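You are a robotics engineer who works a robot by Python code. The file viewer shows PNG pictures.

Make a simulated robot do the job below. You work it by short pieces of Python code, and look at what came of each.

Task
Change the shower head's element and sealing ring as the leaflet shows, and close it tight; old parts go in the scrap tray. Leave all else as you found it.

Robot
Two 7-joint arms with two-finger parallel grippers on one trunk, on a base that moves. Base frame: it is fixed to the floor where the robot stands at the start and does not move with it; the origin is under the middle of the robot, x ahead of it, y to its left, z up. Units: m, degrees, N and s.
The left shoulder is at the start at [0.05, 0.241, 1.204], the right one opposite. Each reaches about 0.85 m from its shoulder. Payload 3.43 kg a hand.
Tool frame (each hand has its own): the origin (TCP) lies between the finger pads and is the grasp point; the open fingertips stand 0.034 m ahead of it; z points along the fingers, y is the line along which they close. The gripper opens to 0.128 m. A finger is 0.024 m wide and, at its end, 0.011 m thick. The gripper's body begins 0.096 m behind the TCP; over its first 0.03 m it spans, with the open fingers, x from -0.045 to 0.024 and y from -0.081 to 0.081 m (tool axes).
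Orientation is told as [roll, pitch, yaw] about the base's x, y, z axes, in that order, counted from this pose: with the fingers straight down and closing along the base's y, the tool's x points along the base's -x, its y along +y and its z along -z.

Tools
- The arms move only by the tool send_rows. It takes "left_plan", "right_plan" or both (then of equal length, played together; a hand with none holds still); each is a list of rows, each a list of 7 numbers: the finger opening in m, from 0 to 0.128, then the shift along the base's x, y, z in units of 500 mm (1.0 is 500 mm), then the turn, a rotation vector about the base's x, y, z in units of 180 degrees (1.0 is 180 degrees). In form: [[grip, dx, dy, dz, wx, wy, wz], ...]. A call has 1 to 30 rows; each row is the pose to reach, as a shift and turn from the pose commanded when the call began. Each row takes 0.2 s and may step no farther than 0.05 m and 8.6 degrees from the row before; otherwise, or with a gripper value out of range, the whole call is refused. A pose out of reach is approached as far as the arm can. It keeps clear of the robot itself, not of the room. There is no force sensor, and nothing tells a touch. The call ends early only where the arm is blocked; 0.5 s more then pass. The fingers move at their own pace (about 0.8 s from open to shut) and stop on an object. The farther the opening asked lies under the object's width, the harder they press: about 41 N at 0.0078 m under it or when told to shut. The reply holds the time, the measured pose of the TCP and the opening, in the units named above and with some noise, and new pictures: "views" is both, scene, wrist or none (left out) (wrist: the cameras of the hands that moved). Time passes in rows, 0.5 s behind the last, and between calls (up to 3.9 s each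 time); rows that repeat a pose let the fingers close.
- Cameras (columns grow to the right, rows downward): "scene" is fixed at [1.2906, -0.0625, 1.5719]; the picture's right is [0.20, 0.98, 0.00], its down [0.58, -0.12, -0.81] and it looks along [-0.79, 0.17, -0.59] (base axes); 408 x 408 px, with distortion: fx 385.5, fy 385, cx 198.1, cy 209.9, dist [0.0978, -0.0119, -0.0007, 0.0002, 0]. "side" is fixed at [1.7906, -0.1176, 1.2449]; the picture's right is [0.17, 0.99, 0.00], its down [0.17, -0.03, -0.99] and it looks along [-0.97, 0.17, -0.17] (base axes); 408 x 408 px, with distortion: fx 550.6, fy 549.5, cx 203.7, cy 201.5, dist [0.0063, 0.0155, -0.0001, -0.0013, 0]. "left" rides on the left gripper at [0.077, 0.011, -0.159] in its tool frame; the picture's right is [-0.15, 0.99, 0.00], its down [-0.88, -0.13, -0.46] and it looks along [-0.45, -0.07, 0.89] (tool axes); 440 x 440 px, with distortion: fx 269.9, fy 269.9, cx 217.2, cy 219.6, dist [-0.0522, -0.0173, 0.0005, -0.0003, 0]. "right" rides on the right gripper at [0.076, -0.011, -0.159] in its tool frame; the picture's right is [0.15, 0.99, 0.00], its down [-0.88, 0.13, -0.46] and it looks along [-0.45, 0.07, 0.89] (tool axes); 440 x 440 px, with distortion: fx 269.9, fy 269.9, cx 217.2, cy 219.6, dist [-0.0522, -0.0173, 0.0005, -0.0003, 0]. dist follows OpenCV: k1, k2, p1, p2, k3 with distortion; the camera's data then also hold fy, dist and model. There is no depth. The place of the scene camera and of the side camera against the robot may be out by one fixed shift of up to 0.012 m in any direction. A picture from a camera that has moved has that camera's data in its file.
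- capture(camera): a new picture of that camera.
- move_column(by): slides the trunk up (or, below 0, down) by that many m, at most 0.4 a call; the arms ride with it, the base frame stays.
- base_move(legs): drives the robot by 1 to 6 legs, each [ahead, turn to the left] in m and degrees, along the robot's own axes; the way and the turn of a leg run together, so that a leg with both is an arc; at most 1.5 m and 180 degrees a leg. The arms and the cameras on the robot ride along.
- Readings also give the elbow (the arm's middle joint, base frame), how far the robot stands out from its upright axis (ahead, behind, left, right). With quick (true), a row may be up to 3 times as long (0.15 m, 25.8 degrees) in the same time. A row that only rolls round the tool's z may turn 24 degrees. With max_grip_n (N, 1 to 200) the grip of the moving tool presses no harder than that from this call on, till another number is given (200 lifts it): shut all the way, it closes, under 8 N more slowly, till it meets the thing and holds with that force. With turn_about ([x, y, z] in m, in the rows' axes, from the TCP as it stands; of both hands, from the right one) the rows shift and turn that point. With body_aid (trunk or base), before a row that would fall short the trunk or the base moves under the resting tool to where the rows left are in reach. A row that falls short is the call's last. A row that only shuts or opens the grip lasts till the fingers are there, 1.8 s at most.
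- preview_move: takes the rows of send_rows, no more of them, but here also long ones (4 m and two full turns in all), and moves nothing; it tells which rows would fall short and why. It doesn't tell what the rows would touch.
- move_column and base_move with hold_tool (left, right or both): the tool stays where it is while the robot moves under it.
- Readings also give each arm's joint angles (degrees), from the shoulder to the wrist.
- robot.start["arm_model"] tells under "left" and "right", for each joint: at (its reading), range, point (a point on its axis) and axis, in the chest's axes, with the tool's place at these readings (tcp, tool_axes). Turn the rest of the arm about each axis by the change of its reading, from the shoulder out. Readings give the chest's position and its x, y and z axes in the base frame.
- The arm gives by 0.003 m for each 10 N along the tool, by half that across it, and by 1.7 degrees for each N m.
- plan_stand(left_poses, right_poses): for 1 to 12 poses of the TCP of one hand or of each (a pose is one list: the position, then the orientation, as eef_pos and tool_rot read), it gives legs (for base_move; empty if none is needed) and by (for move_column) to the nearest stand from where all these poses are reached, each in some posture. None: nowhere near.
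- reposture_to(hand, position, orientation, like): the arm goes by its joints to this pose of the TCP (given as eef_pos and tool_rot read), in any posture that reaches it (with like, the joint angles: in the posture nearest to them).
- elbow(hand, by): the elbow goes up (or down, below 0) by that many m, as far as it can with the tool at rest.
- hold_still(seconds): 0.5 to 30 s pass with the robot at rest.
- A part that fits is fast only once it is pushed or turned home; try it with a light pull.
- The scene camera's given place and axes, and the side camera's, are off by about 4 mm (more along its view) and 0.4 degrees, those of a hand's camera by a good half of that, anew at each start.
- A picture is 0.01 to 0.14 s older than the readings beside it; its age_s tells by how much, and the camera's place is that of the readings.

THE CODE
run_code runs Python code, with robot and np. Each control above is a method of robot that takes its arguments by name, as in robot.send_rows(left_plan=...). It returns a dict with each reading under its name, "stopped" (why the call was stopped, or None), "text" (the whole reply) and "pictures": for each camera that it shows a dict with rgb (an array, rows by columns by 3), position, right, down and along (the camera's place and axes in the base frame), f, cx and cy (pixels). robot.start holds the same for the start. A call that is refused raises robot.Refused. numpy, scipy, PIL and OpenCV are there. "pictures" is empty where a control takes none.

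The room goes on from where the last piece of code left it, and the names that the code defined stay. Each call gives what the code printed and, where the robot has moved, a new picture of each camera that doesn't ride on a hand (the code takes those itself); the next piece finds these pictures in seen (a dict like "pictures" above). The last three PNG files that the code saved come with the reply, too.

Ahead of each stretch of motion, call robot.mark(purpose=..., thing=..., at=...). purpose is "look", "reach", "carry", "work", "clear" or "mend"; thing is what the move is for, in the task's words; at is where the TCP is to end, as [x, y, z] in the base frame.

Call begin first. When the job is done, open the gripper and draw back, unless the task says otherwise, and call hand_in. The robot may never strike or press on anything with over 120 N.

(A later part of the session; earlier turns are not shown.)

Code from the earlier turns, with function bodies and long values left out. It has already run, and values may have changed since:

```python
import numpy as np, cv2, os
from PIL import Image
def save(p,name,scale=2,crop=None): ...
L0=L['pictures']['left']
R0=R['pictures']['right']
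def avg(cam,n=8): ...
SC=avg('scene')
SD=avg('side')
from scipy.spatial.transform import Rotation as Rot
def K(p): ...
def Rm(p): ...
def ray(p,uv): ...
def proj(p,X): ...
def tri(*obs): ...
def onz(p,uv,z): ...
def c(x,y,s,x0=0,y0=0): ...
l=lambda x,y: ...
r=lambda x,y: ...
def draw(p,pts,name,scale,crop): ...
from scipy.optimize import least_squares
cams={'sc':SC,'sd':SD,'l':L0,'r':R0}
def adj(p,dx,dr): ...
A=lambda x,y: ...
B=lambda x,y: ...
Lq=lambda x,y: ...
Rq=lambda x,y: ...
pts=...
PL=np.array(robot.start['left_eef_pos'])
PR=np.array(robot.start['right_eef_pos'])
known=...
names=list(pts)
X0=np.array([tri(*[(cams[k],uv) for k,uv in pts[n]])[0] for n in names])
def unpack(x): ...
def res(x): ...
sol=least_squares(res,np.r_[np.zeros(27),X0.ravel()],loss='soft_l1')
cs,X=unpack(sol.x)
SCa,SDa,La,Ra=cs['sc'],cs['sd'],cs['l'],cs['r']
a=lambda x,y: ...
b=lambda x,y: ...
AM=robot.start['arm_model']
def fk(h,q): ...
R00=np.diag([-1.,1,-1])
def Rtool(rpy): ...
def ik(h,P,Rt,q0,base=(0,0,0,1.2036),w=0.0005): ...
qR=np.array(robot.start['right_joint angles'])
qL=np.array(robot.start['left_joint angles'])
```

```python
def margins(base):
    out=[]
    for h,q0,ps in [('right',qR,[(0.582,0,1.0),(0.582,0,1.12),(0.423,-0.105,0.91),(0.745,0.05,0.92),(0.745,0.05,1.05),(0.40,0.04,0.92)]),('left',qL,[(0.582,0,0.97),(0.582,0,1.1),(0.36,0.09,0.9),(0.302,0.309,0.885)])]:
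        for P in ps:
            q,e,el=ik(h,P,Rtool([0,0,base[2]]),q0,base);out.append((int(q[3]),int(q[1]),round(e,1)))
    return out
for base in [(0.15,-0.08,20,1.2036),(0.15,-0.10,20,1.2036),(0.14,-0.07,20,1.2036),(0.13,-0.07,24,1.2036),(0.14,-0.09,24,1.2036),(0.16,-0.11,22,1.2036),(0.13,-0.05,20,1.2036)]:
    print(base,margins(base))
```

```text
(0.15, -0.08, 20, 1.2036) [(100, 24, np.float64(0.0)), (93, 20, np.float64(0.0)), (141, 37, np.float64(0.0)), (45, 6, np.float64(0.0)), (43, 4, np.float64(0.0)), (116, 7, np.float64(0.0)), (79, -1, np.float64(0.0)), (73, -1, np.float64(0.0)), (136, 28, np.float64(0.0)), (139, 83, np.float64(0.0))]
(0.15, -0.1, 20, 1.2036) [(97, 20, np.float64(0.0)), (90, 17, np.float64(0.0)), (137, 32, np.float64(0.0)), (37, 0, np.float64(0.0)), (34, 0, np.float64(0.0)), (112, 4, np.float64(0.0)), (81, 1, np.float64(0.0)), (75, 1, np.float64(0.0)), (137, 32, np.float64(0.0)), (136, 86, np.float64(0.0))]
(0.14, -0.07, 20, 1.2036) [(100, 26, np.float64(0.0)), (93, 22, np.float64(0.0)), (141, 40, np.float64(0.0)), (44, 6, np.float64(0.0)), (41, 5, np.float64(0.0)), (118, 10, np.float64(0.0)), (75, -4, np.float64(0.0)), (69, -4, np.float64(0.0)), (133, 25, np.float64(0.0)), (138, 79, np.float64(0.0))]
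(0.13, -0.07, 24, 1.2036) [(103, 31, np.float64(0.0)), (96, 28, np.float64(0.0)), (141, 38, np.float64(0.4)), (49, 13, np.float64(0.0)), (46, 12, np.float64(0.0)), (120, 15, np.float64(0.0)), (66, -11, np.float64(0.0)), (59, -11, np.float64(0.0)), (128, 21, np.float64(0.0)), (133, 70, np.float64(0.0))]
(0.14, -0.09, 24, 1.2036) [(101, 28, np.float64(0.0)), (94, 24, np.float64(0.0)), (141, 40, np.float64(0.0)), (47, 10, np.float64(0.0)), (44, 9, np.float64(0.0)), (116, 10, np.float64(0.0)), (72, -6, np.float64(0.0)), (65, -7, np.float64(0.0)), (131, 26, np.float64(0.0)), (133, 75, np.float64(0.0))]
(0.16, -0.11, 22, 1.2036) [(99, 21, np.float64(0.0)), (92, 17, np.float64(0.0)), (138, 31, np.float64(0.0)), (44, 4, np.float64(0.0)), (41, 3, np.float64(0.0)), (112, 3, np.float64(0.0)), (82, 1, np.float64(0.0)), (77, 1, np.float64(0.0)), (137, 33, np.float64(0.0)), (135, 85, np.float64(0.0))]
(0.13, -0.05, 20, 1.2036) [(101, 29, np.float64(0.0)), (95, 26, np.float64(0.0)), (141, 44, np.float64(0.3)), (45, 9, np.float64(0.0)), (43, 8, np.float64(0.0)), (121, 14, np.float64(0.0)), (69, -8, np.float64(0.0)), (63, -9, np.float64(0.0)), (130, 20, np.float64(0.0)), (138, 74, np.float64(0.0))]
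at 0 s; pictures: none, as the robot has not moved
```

```python
save(L0,'a.png',5,(30,0,250,80));save(R0,'b.png',5,(160,0,440,200))
l=lambda x,y:(La,c(x,y,2)); r=lambda x,y:(Ra,c(x,y,2))
print(tri(l(215,108),r(445,112)),tri(l(400,76),r(630,143)))
print(tri(l(180,112),r(403,105)),tri(l(256,100),r(480,116)))
# table leg, from side and scene
for p,uv in [(SDa,(78,330)),(SDa,(100,330)),(SDa,(84,400)),(SDa,(102,400))]:
    o,d=ray(p,uv);print((o+d*(0.40-o[0])/d[0]).round(3))
print(onz(SCa,(127,404),0),onz(Ra,c(395,249,2),0),onz(Ra,c(413,251,2),0),onz(Ra,c(410,275,2),0))
```

```text
(array([ 0.1418, -0.1214,  0.5062]), [[0.1, 0.4], [0.1, -0.5]]) (array([0.1373, 0.131 , 0.4624]), [[-0.0, -0.4], [-0.2, 0.4]])
(array([ 0.1387, -0.174 ,  0.4991]), [[0.2, 1.4], [0.4, -1.4]]) (array([ 0.1361, -0.0749,  0.4638]), [[0.0, 0.4], [0.1, -0.4]])
[ 0.4   -0.195  0.668]
[ 0.4   -0.139  0.664]
[ 0.4   -0.186  0.469]
[ 0.4   -0.139  0.465]
[ 0.4201 -0.1593  0.    ] [ 0.3878 -0.1892  0.    ] [ 0.3863 -0.1484  0.    ] [ 0.4403 -0.1484  0.    ]
at 0 s; pictures: a.png, b.png
```

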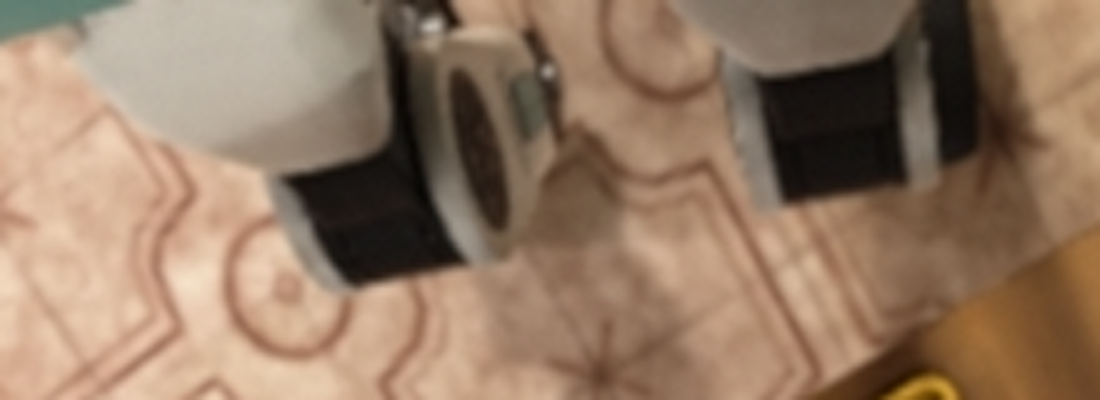

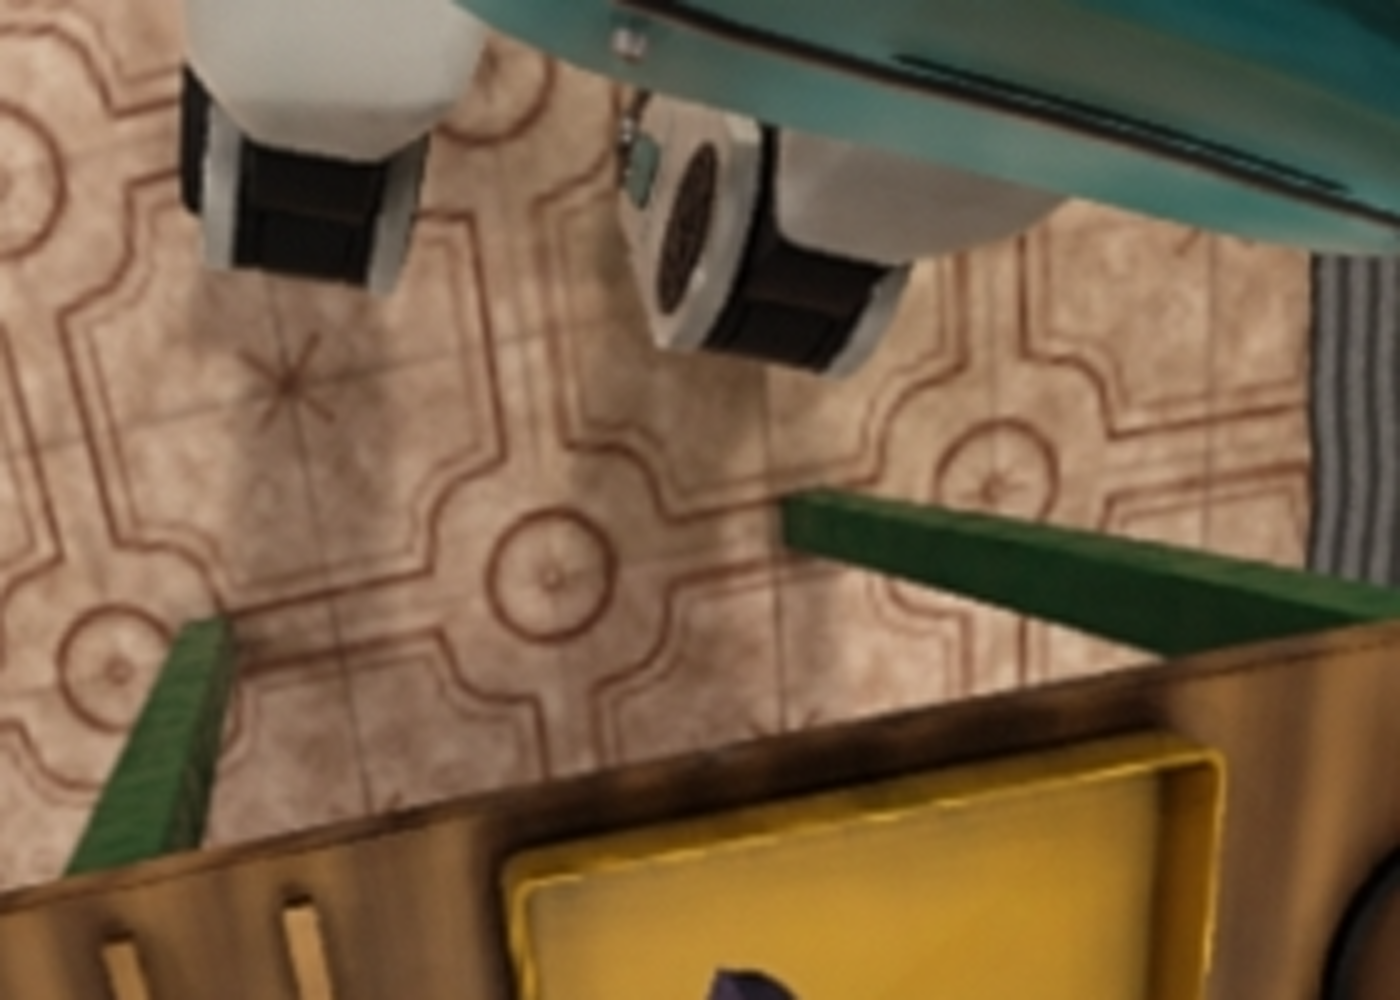

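```python
robot.mark(purpose='reach',thing="shower head's cap",at=[0.582,0.0,1.01])
st=robot.base_move(legs=[[0,-38],[0.075,0],[0.069,59]])
print(st['text'])
L1=robot.capture(camera='left')['pictures']['left'];R1=robot.capture(camera='right')['pictures']['right']
save(L1,'l.png');save(R1,'r.png')
```

```text
time: 9.3
left_eef_pos: [0.426, 0.1403, 1.173]
left_tool_rot: [0.0, 0.1, 8.2]
left_width: 0.128
left_joint angles: [124.3, 41.4, -88.8, 113.8, 123.6, -100.7, 75.8]
left_elbow: [0.2979, 0.4053, 1.3422]
right_eef_pos: [0.4043, -0.1324, 1.1173]
right_tool_rot: [0.1, 0.0, 8.2]
right_width: 0.1279
right_joint angles: [91.5, 30.1, -57.8, 128.1, -67.1, 114.5, -76.6]
right_elbow: [0.4849, -0.3913, 1.2211]
trunk travel left (down, up): [-0.375, 0.026]
robot x, y, heading: [0.1124, -0.061, 8.5]
stands out: [0.389, 0.28, 0.49, 0.451]
chest position: [0.1086, -0.0585, 1.205]
chest axes: [[0.9897, 0.1431, 0.0], [-0.1431, 0.9897, 0.0], [0.0, 0.0, 1.0]]
stopped in leg 3: the robot was blocked (the scanner: something stands in the base's way); the commanded pose is now the measured one
at 9 s; pictures: scene, side, l.png, r.png
```

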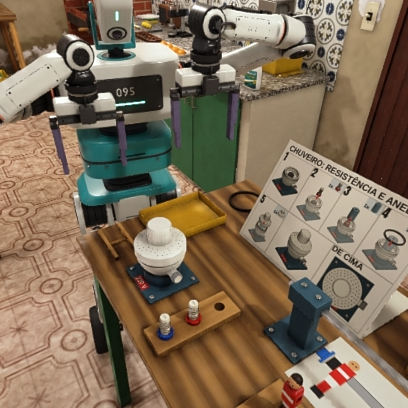

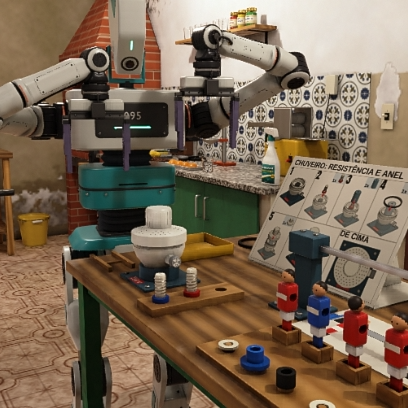

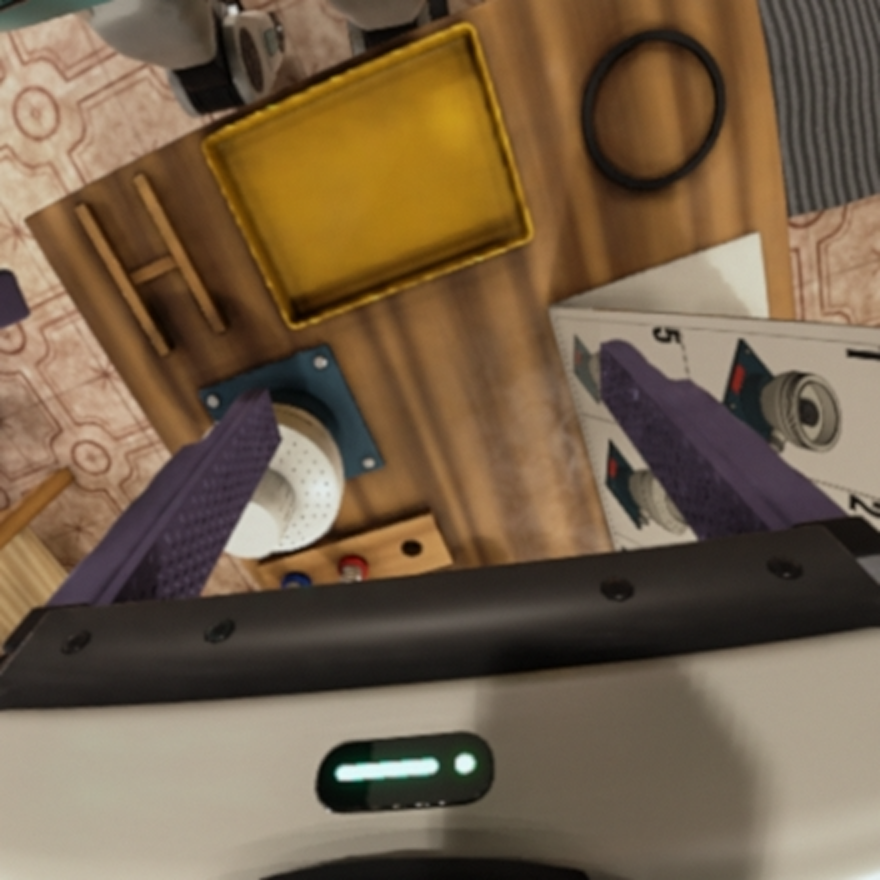

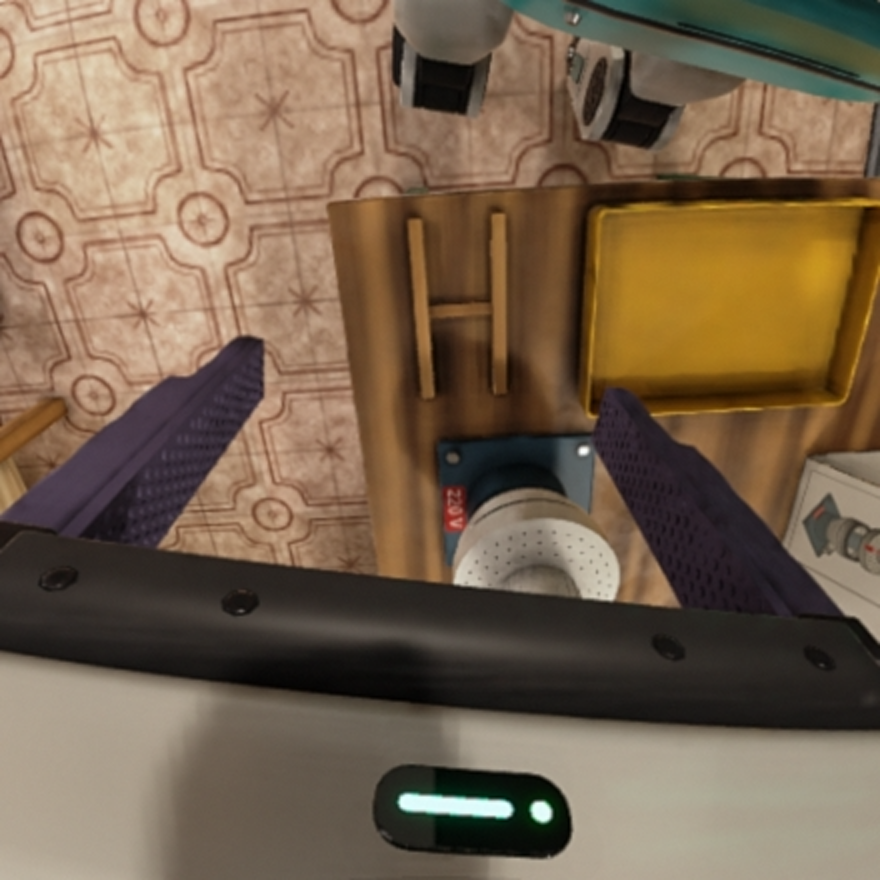

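```python
l=lambda x,y:(L1,c(x,y,2)); r=lambda x,y:(R1,c(x,y,2))
print('s4',tri(l(320,362),r(583,450)),tri(l(320,362),r(583,450),(L0,c(343,456,2)),(R0,c(554,541,2))))
print('s1',tri(l(212,401),r(452,457)))
print('h',tri(l(83,208),r(415,220)),tri(l(141,178),r(498,214)),tri(l(163,352),r(427,396)),tri(l(217,330),r(500,392)))
poses=[[0.582,0,1.0,0,0,0],[0.582,0,1.1,0,0,0],[0.745,0.05,0.93,0,0,0],[0.745,0.05,1.04,0,0,0]]
print(robot.plan_stand(right_poses=poses)['text'])
print(robot.plan_stand(right_poses=poses,left_poses=[[0.582,0,0.97,0,0,0],[0.582,0,1.1,0,0,0]])['text'])
print(robot.plan_stand(left_poses=poses)['text'])
base=(0.1086,-0.0585,8.23,1.205)
for tilt in (10,15,20,25):
  for z in (0.92,1.05):
    q,e,el=ik('right',(0.745,0.05,z),Rtool([0,-tilt,31]),qR,base);print(tilt,z,q.round(0),round(e,2),el.round(2))
```

```text
s4 (array([0.5091, 0.0356, 0.8587]), [[0.0, -0.1], [-0.0, 0.1]]) (array([0.509 , 0.0348, 0.8598]), [[-0.5, 0.1], [-0.3, 0.2], [0.3, -0.4], [0.3, 0.0]])
s1 (array([ 0.5483, -0.0732,  0.8585]), [[-0.0, 0.3], [0.1, -0.3]])
h (array([ 0.3704, -0.1579,  0.8513]), [[-0.1, -0.5], [-0.2, 0.5]]) (array([ 0.3489, -0.1006,  0.8524]), [[-0.1, -0.6], [-0.3, 0.7]]) (array([ 0.4988, -0.1106,  0.8582]), [[-0.0, 0.3], [0.1, -0.3]]) (array([ 0.4772, -0.0541,  0.8617]), [[0.0, -0.0], [-0.0, 0.0]])
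legs: [[0.0, -90.0], [-0.075, 0.0], [0.0, 120.0]]
by: 0.0
legs: [[0.0, -45.0], [0.6364, 0.0], [0.0, 135.0]]
by: 0.0
legs: [[-0.075, 0.0], [0.0, -60.0]]
by: 0.0
10 0.92 [  85.  -15.  -94.   18.  -90.   75. -170.] 0.07 [ 0.47 -0.15  1.18]
10 1.05 [  97.  -14.  -88.   18.  -90.   87. -170.] 0.26 [ 0.47 -0.15  1.24]
15 0.92 [  83.   -5.  -88.   38. -102.   72. -159.] 0.0 [ 0.49 -0.2   1.17]
15 1.05 [  95.   -6.  -83.   36.  -97.   84. -161.] 0.0 [ 0.49 -0.2   1.24]
20 0.92 [  82.    1.  -89.   49. -106.   68. -152.] 0.0 [ 0.49 -0.23  1.16]
20 1.05 [  94.    1.  -83.   49. -100.   80. -154.] 0.0 [ 0.5  -0.23  1.23]
25 0.92 [  82.    5.  -90.   58. -110.   64. -146.] 0.0 [ 0.5  -0.25  1.16]
25 1.05 [  93.    5.  -83.   58. -104.   76. -149.] 0.0 [ 0.5  -0.25  1.22]
at 9 s; pictures: scene, side
```

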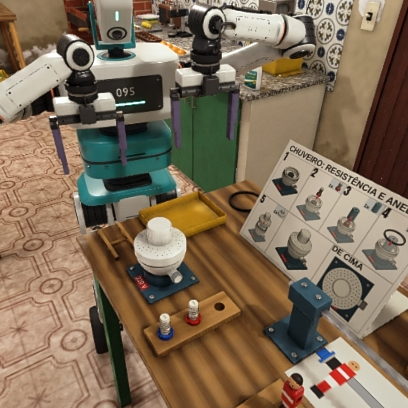

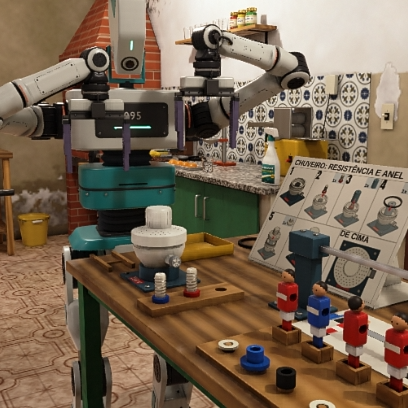

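```python
def circ(cx,cy,z,r,n=72,a0=0,a1=360):
    t=np.radians(np.linspace(a0,a1,n,endpoint=False));return np.c_[cx+r*np.cos(t),cy+r*np.sin(t),np.full(n,z)]
def view(p,center,half,pts=None,size=700,gamma=1.0):
    u=proj(p,center)[0];s=size/(2*half)
    M=np.array([[s,0,size/2-s*u[0]],[0,s,size/2-s*u[1]]])
    im=cv2.warpAffine(p['rgb'],M,(size,size),flags=cv2.INTER_CUBIC)
    if gamma!=1: im=(255*(im/255.)**gamma).astype(np.uint8)
    if pts is not None:
        for uv in proj(p,pts):
            x,y=M@np.r_[uv,1]
            if abs(x)<5000 and abs(y)<5000: cv2.circle(im,(int(round(x)),int(round(y))),1,(0,255,0),-1)
    return im
def put(name,*ims): Image.fromarray(np.hstack(ims)).save(name)
C=np.array([0.5826,0.0006])
m=np.vstack([circ(*C,1.02,0.022),circ(*C,0.98,0.026),circ(*C,0.975,0.06),circ(*C,0.955,0.06)])
put('a.png',view(SCa,[*C,0.97],40,m),view(SDa,[*C,0.97],40,m))
put('b.png',view(L1,[*C,0.97],55,m),view(R1,[*C,0.97],55,m))

cmd={}
def sync(st,h): cmd[h]=[np.array(st[h+'_eef_pos'],float),Rtool(st[h+'_tool_rot']),float(np.clip(st[h+'_width'],0,0.128))]
sync(st,'left');sync(st,'right')
def path(h,wps,step=0.03,ang=8.0,n=None):
    """wps: list of (P, rotvec_deg from the previous waypoint (world) or None, grip or None). returns list of poses"""
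    P,Rr,g=cmd[h];out=[]
    for w in wps:
        P2=np.array(w[0],float) if w[0] is not None else P
        rv=np.radians(np.array(w[1],float)) if w[1] is not None else np.zeros(3)
        g2=w[2] if w[2] is not None else g
        k=w[3] if len(w)>3 else max(1,int(np.ceil(max(np.linalg.norm(P2-P)/step,np.degrees(np.linalg.norm(rv))/ang)-1e-9)))
        for i in range(1,k+1):
            t=i/k;out.append((P+(P2-P)*t,Rot.from_rotvec(rv*t).as_matrix()@Rr,g+(g2-g)*t))
        P,Rr,g=out[-1]
    return out
def rows(h,poses):
    P,Rr,g=cmd[h]
    return [[float(np.clip(gi,0,0.128))]+list((Pi-P)/0.5)+list(Rot.from_matrix(Ri@Rr.T).as_rotvec()/np.pi) for Pi,Ri,gi in poses]
def to(h,Rt,frm=None): return np.degrees(Rot.from_matrix(Rt@(cmd[h][1] if frm is None else frm).T).as_rotvec())
def report(st,hs):
    for h in hs:
        P=np.array(st[h+'_eef_pos']);e=np.degrees(Rot.from_matrix(Rtool(st[h+'_tool_rot'])@cmd[h][1].T).as_rotvec())
        print(h,'t',st['time'],P,st[h+'_tool_rot'],'w',st[h+'_width'],'err mm',((P-cmd[h][0])*1000).round(1),'deg',e.round(1),'q',st[h+'_joint angles'],'chest z',st['chest position'][2])
    if st['stopped']: print('STOPPED',st['stopped'])
def pad(plans):
    n=max(len(p) for p in plans.values());return {h:p+[p[-1]]*(n-len(p)) for h,p in plans.items()}
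def prev(**plans):
    plans=pad(plans);print(robot.preview_move(**{h+'_plan':rows(h,p) for h,p in plans.items()})['text'])
def go(views='wrist',quiet=False,kw={},**plans):
    global st
    plans=pad(plans)
    st=robot.send_rows(views=views,**kw,**{h+'_plan':rows(h,p) for h,p in plans.items()})
    for h,p in plans.items(): cmd[h]=list(p[-1])
    if not quiet or st['stopped']: report(st,plans)
    if st['stopped']:
        print(st['text'])
        for h,p in plans.items():
            g=cmd[h][2];sync(st,h);cmd[h][2]=g
    return st
p1=path('right',[([0.56,-0.015,1.10],to('right',Rtool([0,0,-100])),0.10,14)])
prev(right=p1)
for y in (8,-100,-180,-250):
    print(y,ik('right',(0.582,0,1.02),Rtool([0,0,y]),np.r_[qR[:6],-125-y],base))
```

```text
every row is in reach
8 (array([  87.5852282 ,   10.70766382,  -77.31265413,   81.51133771,
        -94.22546446,  101.73805284, -109.65441469]), np.float64(5.576051023853292e-05), array([ 0.50302569, -0.2839888 ,  1.19643828]))
-100 (array([ 87.58687227,  10.69307666, -77.31499661,  81.50642308,
       -94.22473632, 101.73651371,  -1.64439443]), np.float64(5.578307743623785e-05), array([ 0.50302434, -0.28390954,  1.19644591]))
-180 (array([ 87.59044299,  10.68336109, -77.31811619,  81.48062756,
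       -94.22628694, 101.73313544,  78.33993814]), np.float64(5.5825705691799845e-05), array([ 0.50302378, -0.28385658,  1.19646378]))
-250 (array([ 87.58988469,  10.6917065 , -77.3169865 ,  81.47959885,
       -94.22709881, 101.73365626, 148.330384  ]), np.float64(5.581773467225021e-05), array([ 0.50302461, -0.2839019 ,  1.1964614 ]))
at 9 s; pictures: scene, side, a.png, b.png
```

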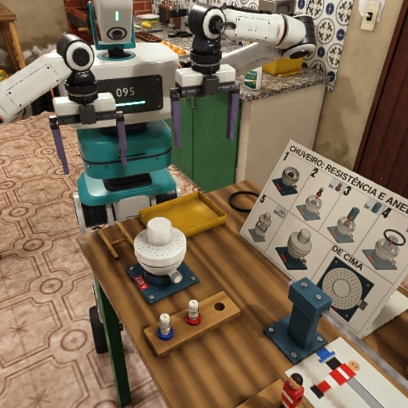

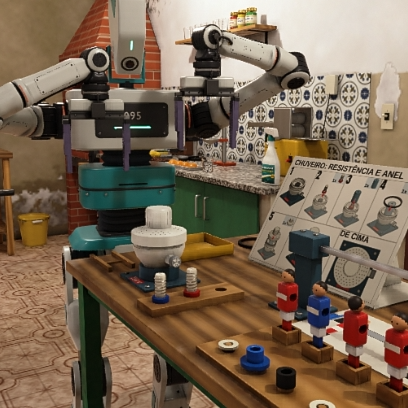

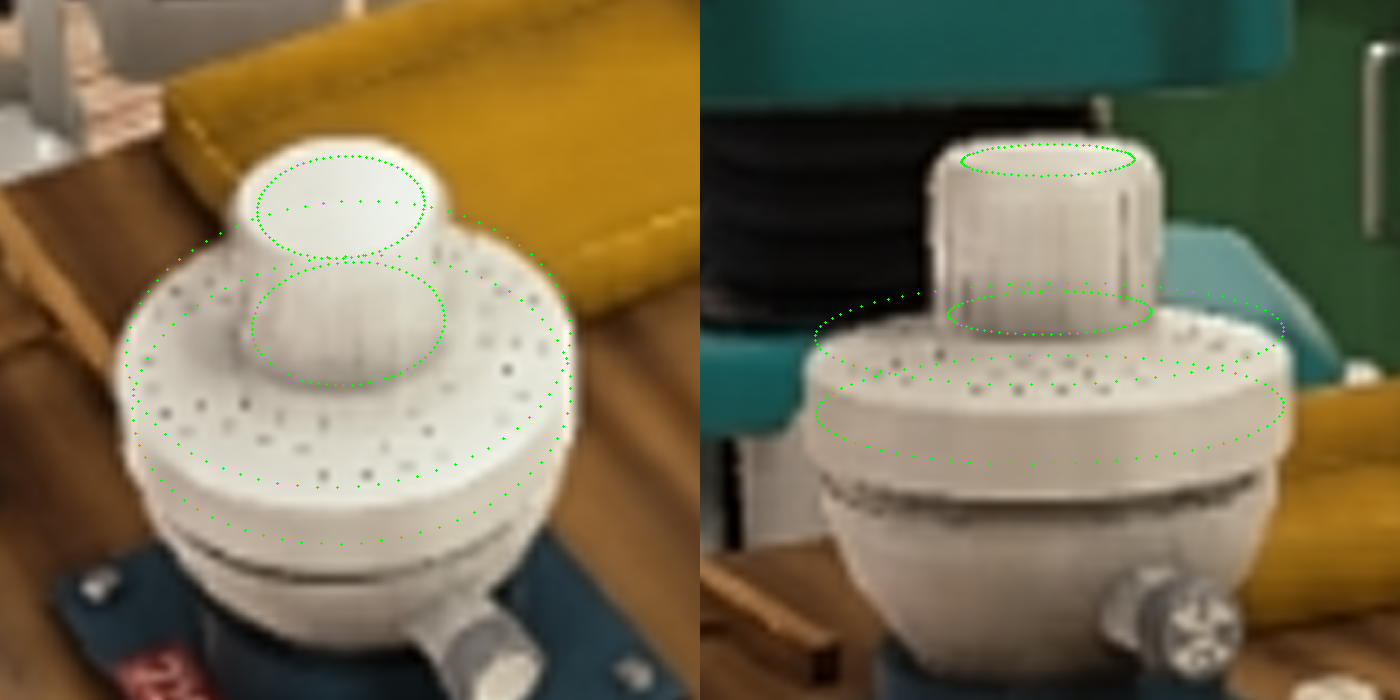

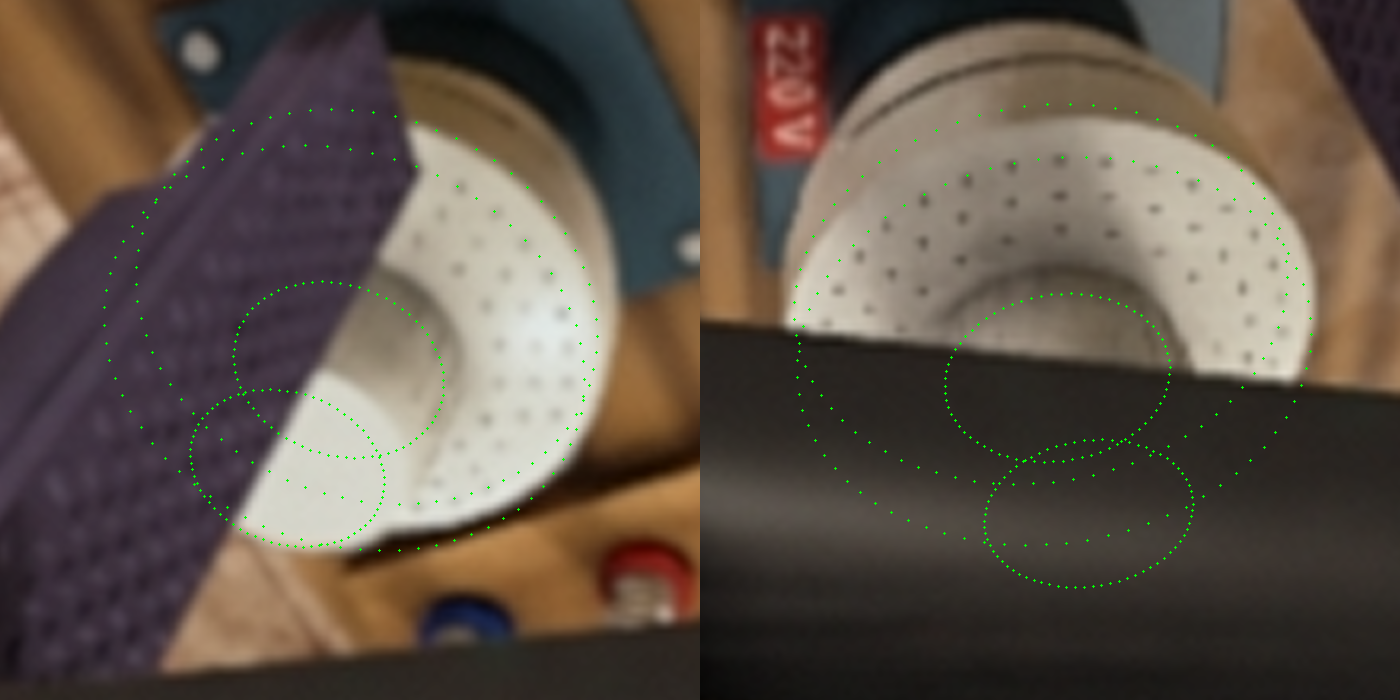

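```python
robot.mark(purpose='reach',thing="shower head's cap",at=[0.582,0.002,1.018])
p1=path('right',[([0.582,0.002,1.09],to('right',Rtool([0,0,-110])),0.11,14)])
go(right=p1)
R2=st['pictures']['right']
m=np.vstack([circ(0.582,0.002,1.021,0.024),circ(0.582,0.002,0.975,0.028),circ(0.582,0.002,0.969,0.0625)])
save(R2,'r.png');put('a.png',view(R2,[*C,0.99],90,m,900))
p2=path('right',[([0.582,0.002,1.06],[0,0,-145],0.09,17)])
prev(right=p2)
```

```text
right t 12.9 [0.5828 0.0031 1.0886] [0.0, 0.0, -109.9] w 0.1141 err mm [ 0.8  1.1 -1.4] deg [ 0.  -0.   0.1] q [107.5, 10.0, -91.9, 76.9, -73.6, 95.0, 5.6] chest z 1.2017
every row is in reach
at 13 s; pictures: scene, side, r.png, a.png
```

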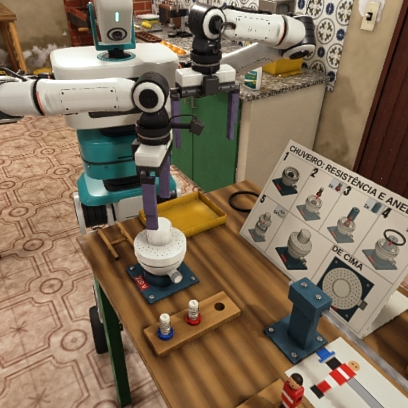

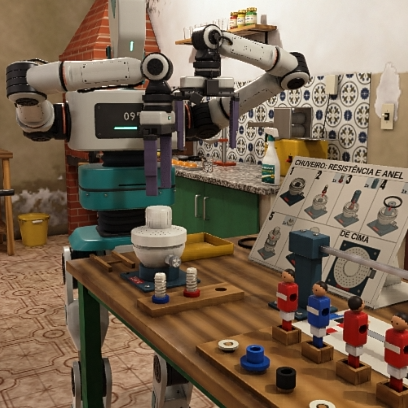

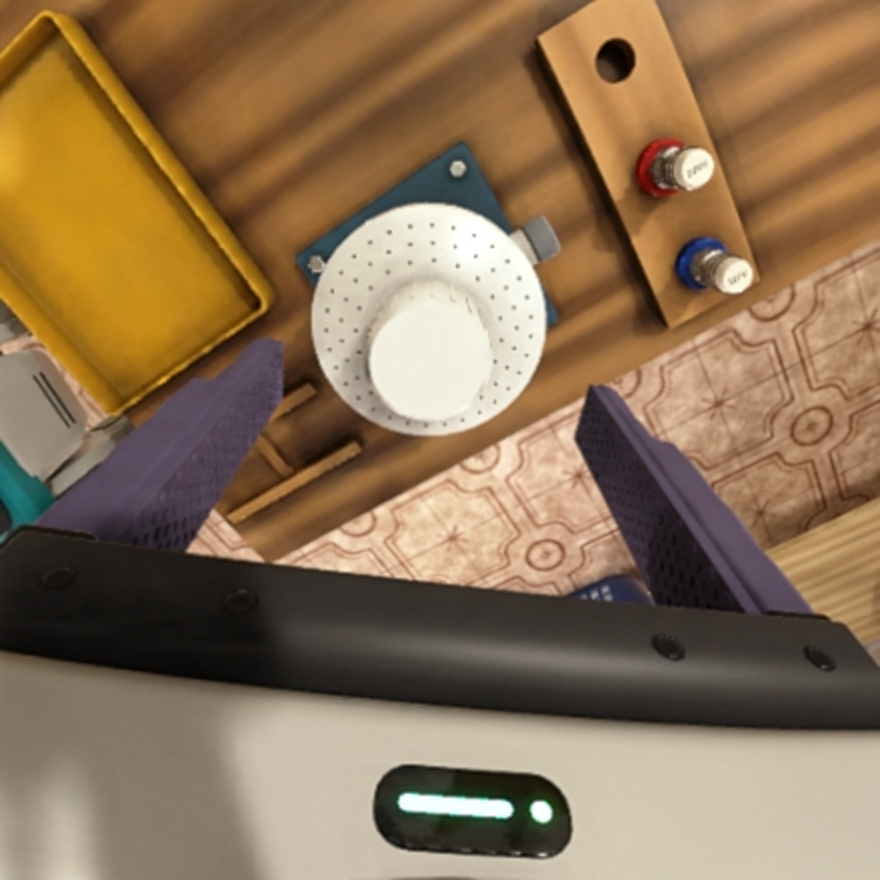

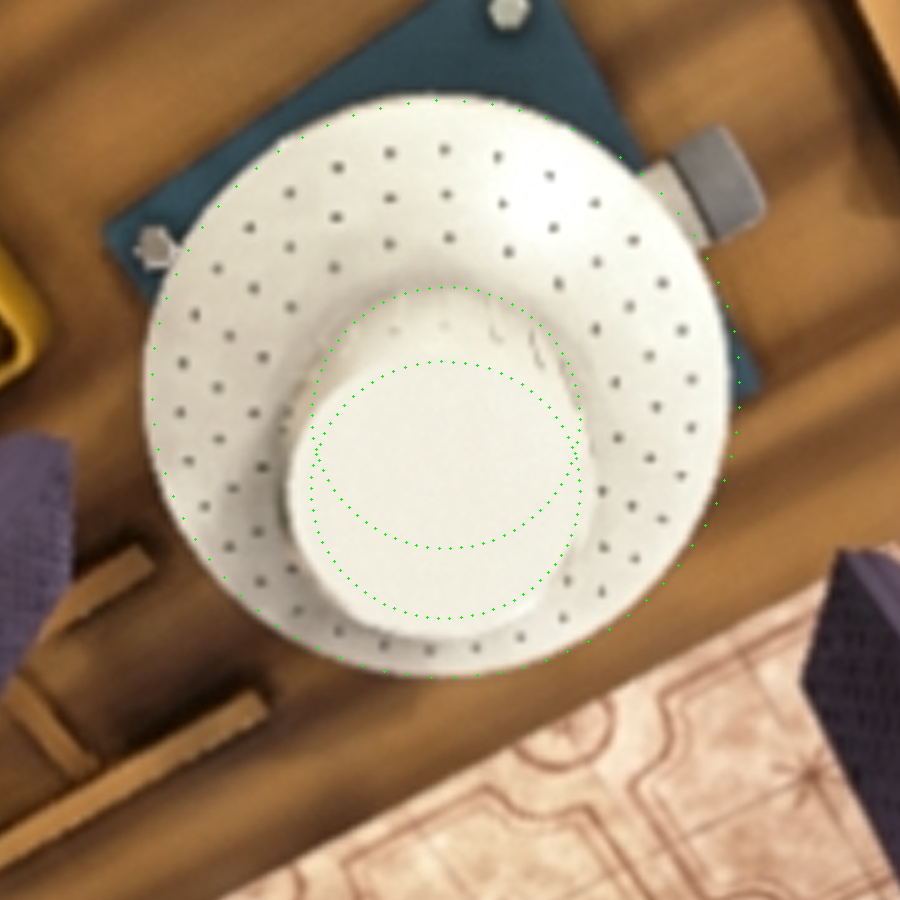

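```python
R2=avg('right',4)
p2=path('right',[([0.581,0.002,1.06],[0,0,-145],0.09,17)])
go(right=p2)
R3=avg('right',4)
save(R3,'r.png');put('a.png',view(R3,[*C,0.99],90,m,900))
print({k:v for k,v in R3.items() if k!='rgb'})
```

```text
right t 16.9 [5.8190e-01 8.0000e-04 1.0605e+00] [-0.4, 0.2, 105.0] w 0.095 err mm [ 0.9 -1.2  0.5] deg [-0.1 -0.4  0. ] q [114.3, 9.1, -106.6, 79.7, -64.3, 83.0, 148.7] chest z 1.2019
{'position': array([ 0.6116, -0.0683,  1.2213]), 'right': array([-0.9178, -0.3972, -0.0027]), 'down': array([-0.3554,  0.8179,  0.4524]), 'along': array([-0.1774,  0.4161, -0.8918]), 'f': 269.9, 'cx': 217.2, 'cy': 219.6, 'fy': 269.9, 'dist': array([-0.0522, -0.0173,  0.0005, -0.0003,  0.    ]), 'model': 'radial', 'age_s': 0.034}
at 17 s; pictures: scene, side, r.png, a.png
```

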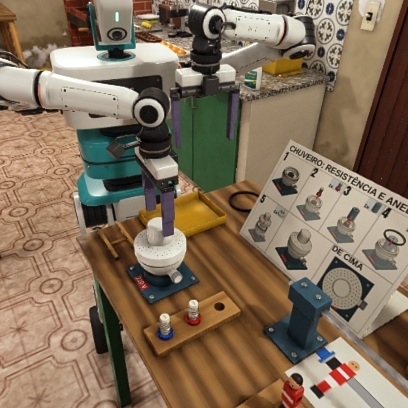

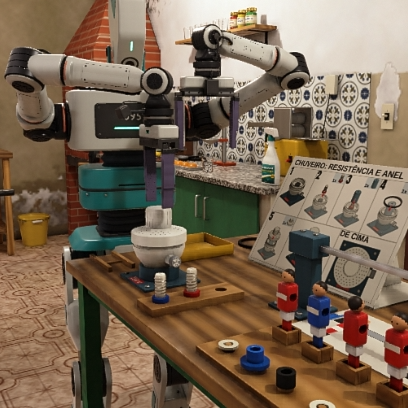

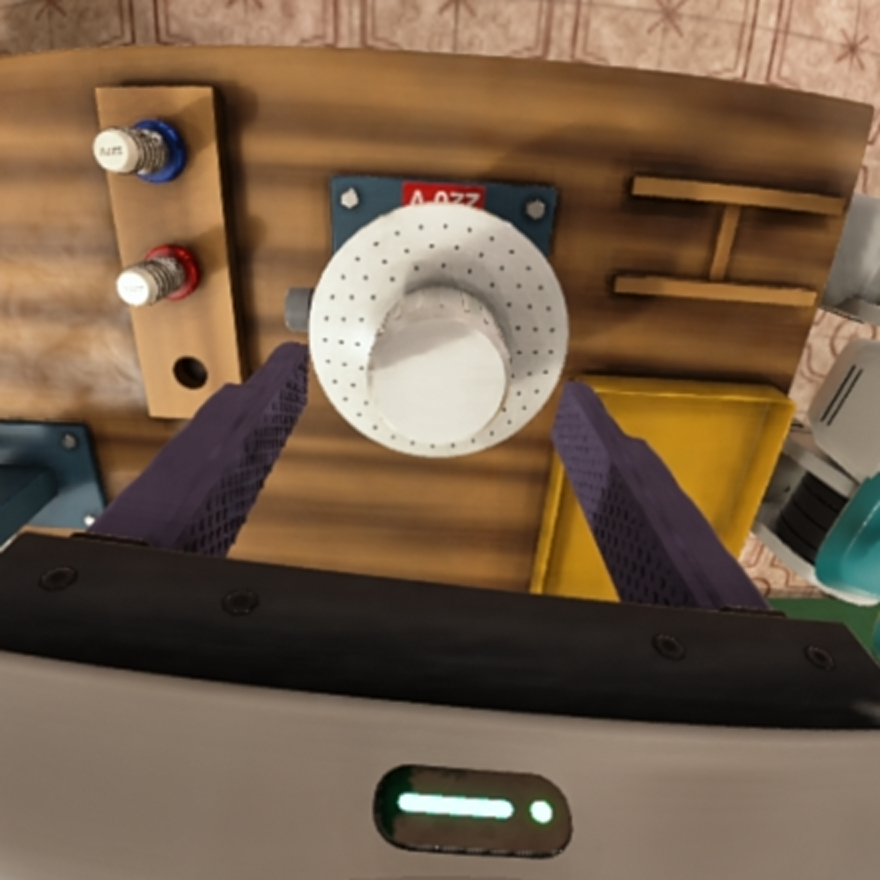

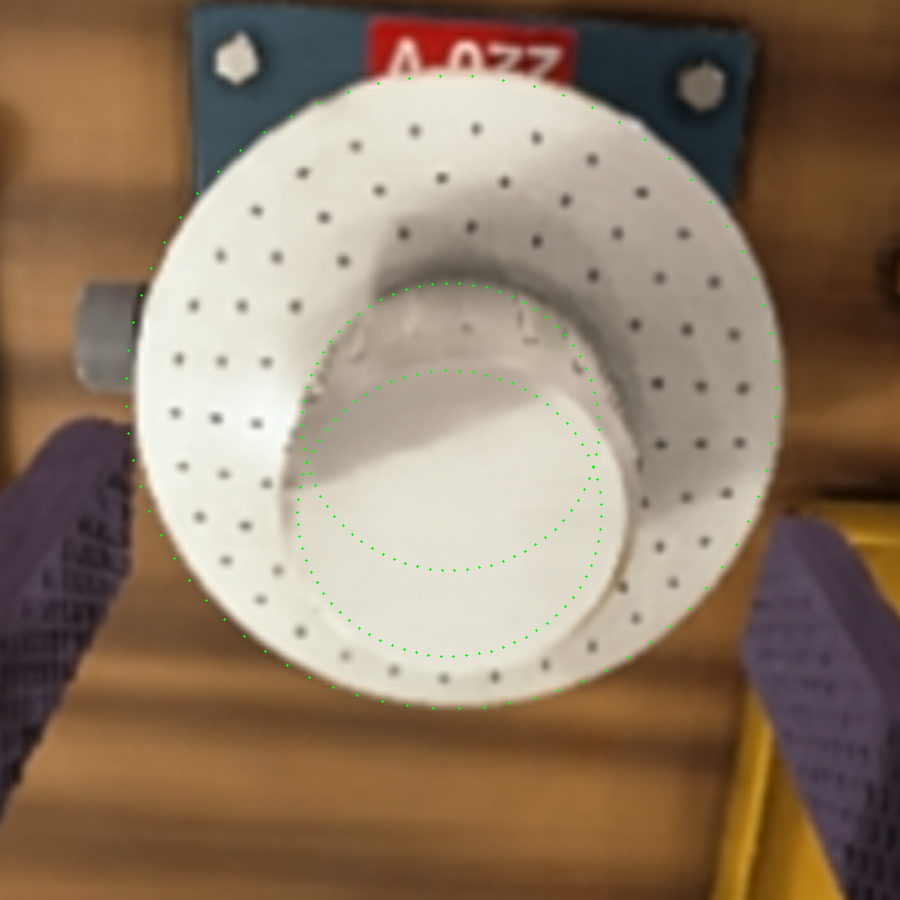

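```python
from scipy.ndimage import map_coordinates, gaussian_filter
def avg(cam,n=6):
    ps=[robot.capture(camera=cam)['pictures'][cam] for i in range(n)]
    p=dict(ps[-1]); p['rgb']=np.mean([q['rgb'].astype(float) for q in ps],0).round().astype(np.uint8)
    for k in('position','right','down','along'):p[k]=np.mean([q[k] for q in ps],0)
    p['sd']=np.std([q['position'] for q in ps],0)
    return p
R3=avg('right',6);print(R3['sd'])
L2=avg('left',6)
def edges(p,pts3,rng=4,sign=0,thr=8,chan=None):
    g=p['rgb'].astype(float);g=g.mean(2) if chan is None else chan(g)
    uv=proj(p,pts3);tg=np.gradient(uv,axis=0);nr=np.c_[tg[:,1],-tg[:,0]];nr/=np.linalg.norm(nr,axis=1)[:,None]
    cen=uv.mean(0);nr*=np.sign(((uv-cen)*nr).sum(1).mean())
    s=np.arange(-rng,rng+.01,.1);out=[]
    for u,n in zip(uv,nr):
        q=u+s[:,None]*n;v=map_coordinates(g,[q[:,1],q[:,0]],order=3,mode='nearest');d=np.gradient(v,s)
        d=np.abs(d) if sign==0 else d*sign
        i=np.argmax(d)
        if d[i]>thr and 2<i<len(s)-3: out.append(q[i])
    return np.array(out)
# data base for the adjustment
PIC={'L0':(L0,'l'),'R0':(R0,'r'),'L1':(L1,'l'),'R1':(R1,'r'),'R2':(R2,'r'),'R3':(R3,'r'),'SC':(SC,'sc'),'SD':(SD,'sd')}
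mp={'sc':'SC','sd':'SD','l':'L0','r':'R0'}
OBS={n:[(mp[k],uv) for k,uv in o] for n,o in pts.items() if n[0] not in 'tk' or n=='tc'}
def add(n,k,x,y): OBS.setdefault(n,[]).append((k,c(x,y,2)))
for n,k,x,y in [('s4','L1',320,362),('s4','R1',583,450),('s1','L1',212,401),('s1','R1',452,457),('s2','L1',368,463),('s2','R2',457,168),('s4','R2',317,265),('s1','R3',535,209),('s3','R3',349,198),
 ('hole','R2',615,60),('hole','R3',190,372),('hole','L1',411,548),('red','R2',696,169),('red','R3',135,287),('blue','R2',735,276),('blue','R3',112,151),
 ('b1','R2',670,328),('b1','R3',212,87),('b2','R3',96,88),('b4','R2',537,40),('b3','R3',150,416),('b2','R2',760,279),('tc','R1',329,204),('tc','L1',26,218),('tc','R3',873,105),('leaf','L1',550,308),('leaf','R1',807,457)]: add(n,k,x,y)
CIR={'caprim':dict(x0=[0.581,0.002,0.969,0.0625],obs=[(k,edges(PIC[k][0],circ(0.581,0.002,0.969,0.0625),sign=-1,thr=15)) for k in('R2','R3')])}
KN=[(X_,mp[k],uv) for X_,k,uv in known]
def fix(p,d):
    M=Rm(p);return adj(p,M.T@d[:3],M.T@d[3:])
def BA():
    global MNT
    names=list(OBS);X0=np.array([tri(*[(PIC[k][0],uv) for k,uv in OBS[n]])[0] for n in names]);cn=list(CIR);pk=list(PIC)
    ck=['l','r','sc','sd']
    def un(x):
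        mt={k:x[6*i:6*i+6] for i,k in enumerate(ck)};i=24
        dp=x[i:i+6*len(pk)].reshape(-1,6);i+=6*len(pk)
        X=x[i:i+3*len(names)].reshape(-1,3);i+=3*len(names)
        return mt,dp,{k:fix(PIC[k][0],mt[PIC[k][1]]+d) for k,d in zip(pk,dp)},X,x[i:].reshape(-1,4)
    cache={}
    def nrm(k,uv): return cv2.undistortPoints(np.array(uv,float).reshape(-1,1,2),K(PIC[k][0]),np.array(PIC[k][0]['dist'],float))[:,0]
    po=[(j,k,nrm(k,uv)[0]) for j,n in enumerate(names) for k,uv in OBS[n]]
    ko=[(X_,k,nrm(k,uv)[0]) for X_,k,uv in KN]
    co=[(j,k,nrm(k,e)) for j,n in enumerate(cn) for k,e in CIR[n]['obs']]
    def res(x):
        mt,dp,cs,X,Cc=un(x);r=[]
        Ms={k:np.array([p['right'],p['down'],p['along']]) for k,p in cs.items()}
        for k in ck: r+=[mt[k][:3]/(0.0015 if k in'lr' else 0.006),mt[k][3:]/np.radians(0.18 if k in'lr' else .3)]
        r.append((dp/np.r_[[0.0004]*3,[np.radians(.06)]*3]).ravel())
        def pr(k,Xi,n,s):
            v=Ms[k]@(Xi-cs[k]['position']);return (v[:2]/v[2]-n)*cs[k]['f']/s
        for j,k,n in po:r.append(pr(k,X[j],n,.5))
        for Xi,k,n in ko:r.append(pr(k,Xi,n,.8))
        for j,k,n in co:
            d=np.c_[n,np.ones(len(n))]@Ms[k];o=cs[k]['position'];t=(Cc[j,2]-o[2])/d[:,2];P=o+d*t[:,None]
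            r.append((np.hypot(P[:,0]-Cc[j,0],P[:,1]-Cc[j,1])-Cc[j,3])/t*cs[k]['f']/.6)
        return np.concatenate(r)
    s=least_squares(res,np.r_[np.zeros(24+6*len(pk)),X0.ravel(),np.ravel([CIR[n]['x0'] for n in cn])],loss='soft_l1',x_scale='jac',max_nfev=40)
    MNT,dp,cs,X,Cc=un(s.x)
    print('rms',np.sqrt(np.mean(s.fun**2)).round(2))
    for k in ck:print(k,(MNT[k][:3]*1000).round(1),np.degrees(MNT[k][3:]).round(2))
    return cs,dict(zip(names,X)),dict(zip(cn,Cc))
np.set_printoptions(suppress=True,precision=4)
CS,PT,CC=BA()
for n in PT:print(n,PT[n])
print(CC)
```

```text
[0.00000000e+00 1.38777878e-17 0.00000000e+00]
rms 0.66
l [-0.  -0.6 -3.8] [ 0.03 -0.07 -0.4 ]
r [0.5 0.1 1.5] [-0.07 -0.    0.05]
sc [ 6.8 -3.8  3.6] [ 0.03  0.08 -0.34]
sd [ 5.5  1.7 -4.6] [ 0.03  0.29 -0.1 ]
blue [ 0.7658 -0.0145  0.923 ]
red [0.7418 0.0502 0.923 ]
hole [0.7185 0.1159 0.8683]
s1 [ 0.5468 -0.0728  0.8628]
s2 [0.6139 0.074  0.8624]
s3 [ 0.6539 -0.0326  0.8632]
s4 [0.5074 0.0341 0.8633]
h1 [ 0.3699 -0.1569  0.8623]
h2 [ 0.3486 -0.1008  0.8614]
h3 [ 0.4972 -0.1102  0.8613]
h4 [ 0.4777 -0.0545  0.8617]
b1 [ 0.7466 -0.0593  0.8669]
b2 [ 0.8115 -0.0351  0.8677]
b3 [0.7394 0.1611 0.8675]
b4 [0.6736 0.1353 0.8676]
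tc [ 0.3772 -0.2206  0.8492]
leaf [0.4584 0.2425 0.8553]
{'caprim': array([0.5803, 0.0015, 0.9676, 0.0625])}
at 17 s; pictures: none, as the robot has not moved
```

```python
AX=np.array([0.5803,0.0012])
go(right=path('right',[([0.5800,0.0018,1.018],None,0.072,3),(None,None,0.0,1)]))
G0=avg('right',3)
robot.mark(purpose='work',thing="shower head's cap",at=[0.580,0.001,1.019])
print(Rtool(st['right_tool_rot']).T@(G0['position']-np.array(st['right_eef_pos'])))
if 0.045<st['right_width']<0.065:
    go(right=path('right',[(None,[0,0,12],None,3),(None,[0,0,78],None,7)]))
    G1=avg('right',3)
    print(Rtool(st['right_tool_rot']).T@(G1['position']-np.array(st['right_eef_pos'])))
    put('a.png',view(G0,[*AX,0.99],110,None,700),view(G1,[*AX,0.99],110,None,700))
    s1=avg('side');put('b.png',view(SDa,[*AX,0.97],40),view({**SDa,'rgb':s1['rgb']},[*AX,0.97],40))
```

```text
right t 19.0 [0.5804 0.0021 1.0168] [0.2, 0.1, 105.1] w 0.0568 err mm [ 0.4  0.3 -1.2] deg [-0.1  0.2  0.1] q [110.8, 8.8, -109.7, 81.5, -66.7, 78.1, 149.8] chest z 1.2052
[ 0.0758 -0.0107 -0.1598]
right t 21.4 [0.5798 0.     1.0182] [0.3, 0.1, -165.0] w 0.0568 err mm [-0.2 -1.8  0.2] deg [-0.3 -0.2 -0. ] q [104.8, 10.8, -101.2, 82.3, -74.5, 84.1, 62.4] chest z 1.2041
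[ 0.0755 -0.0121 -0.1607]
at 21 s; pictures: scene, side, a.png, b.png
```

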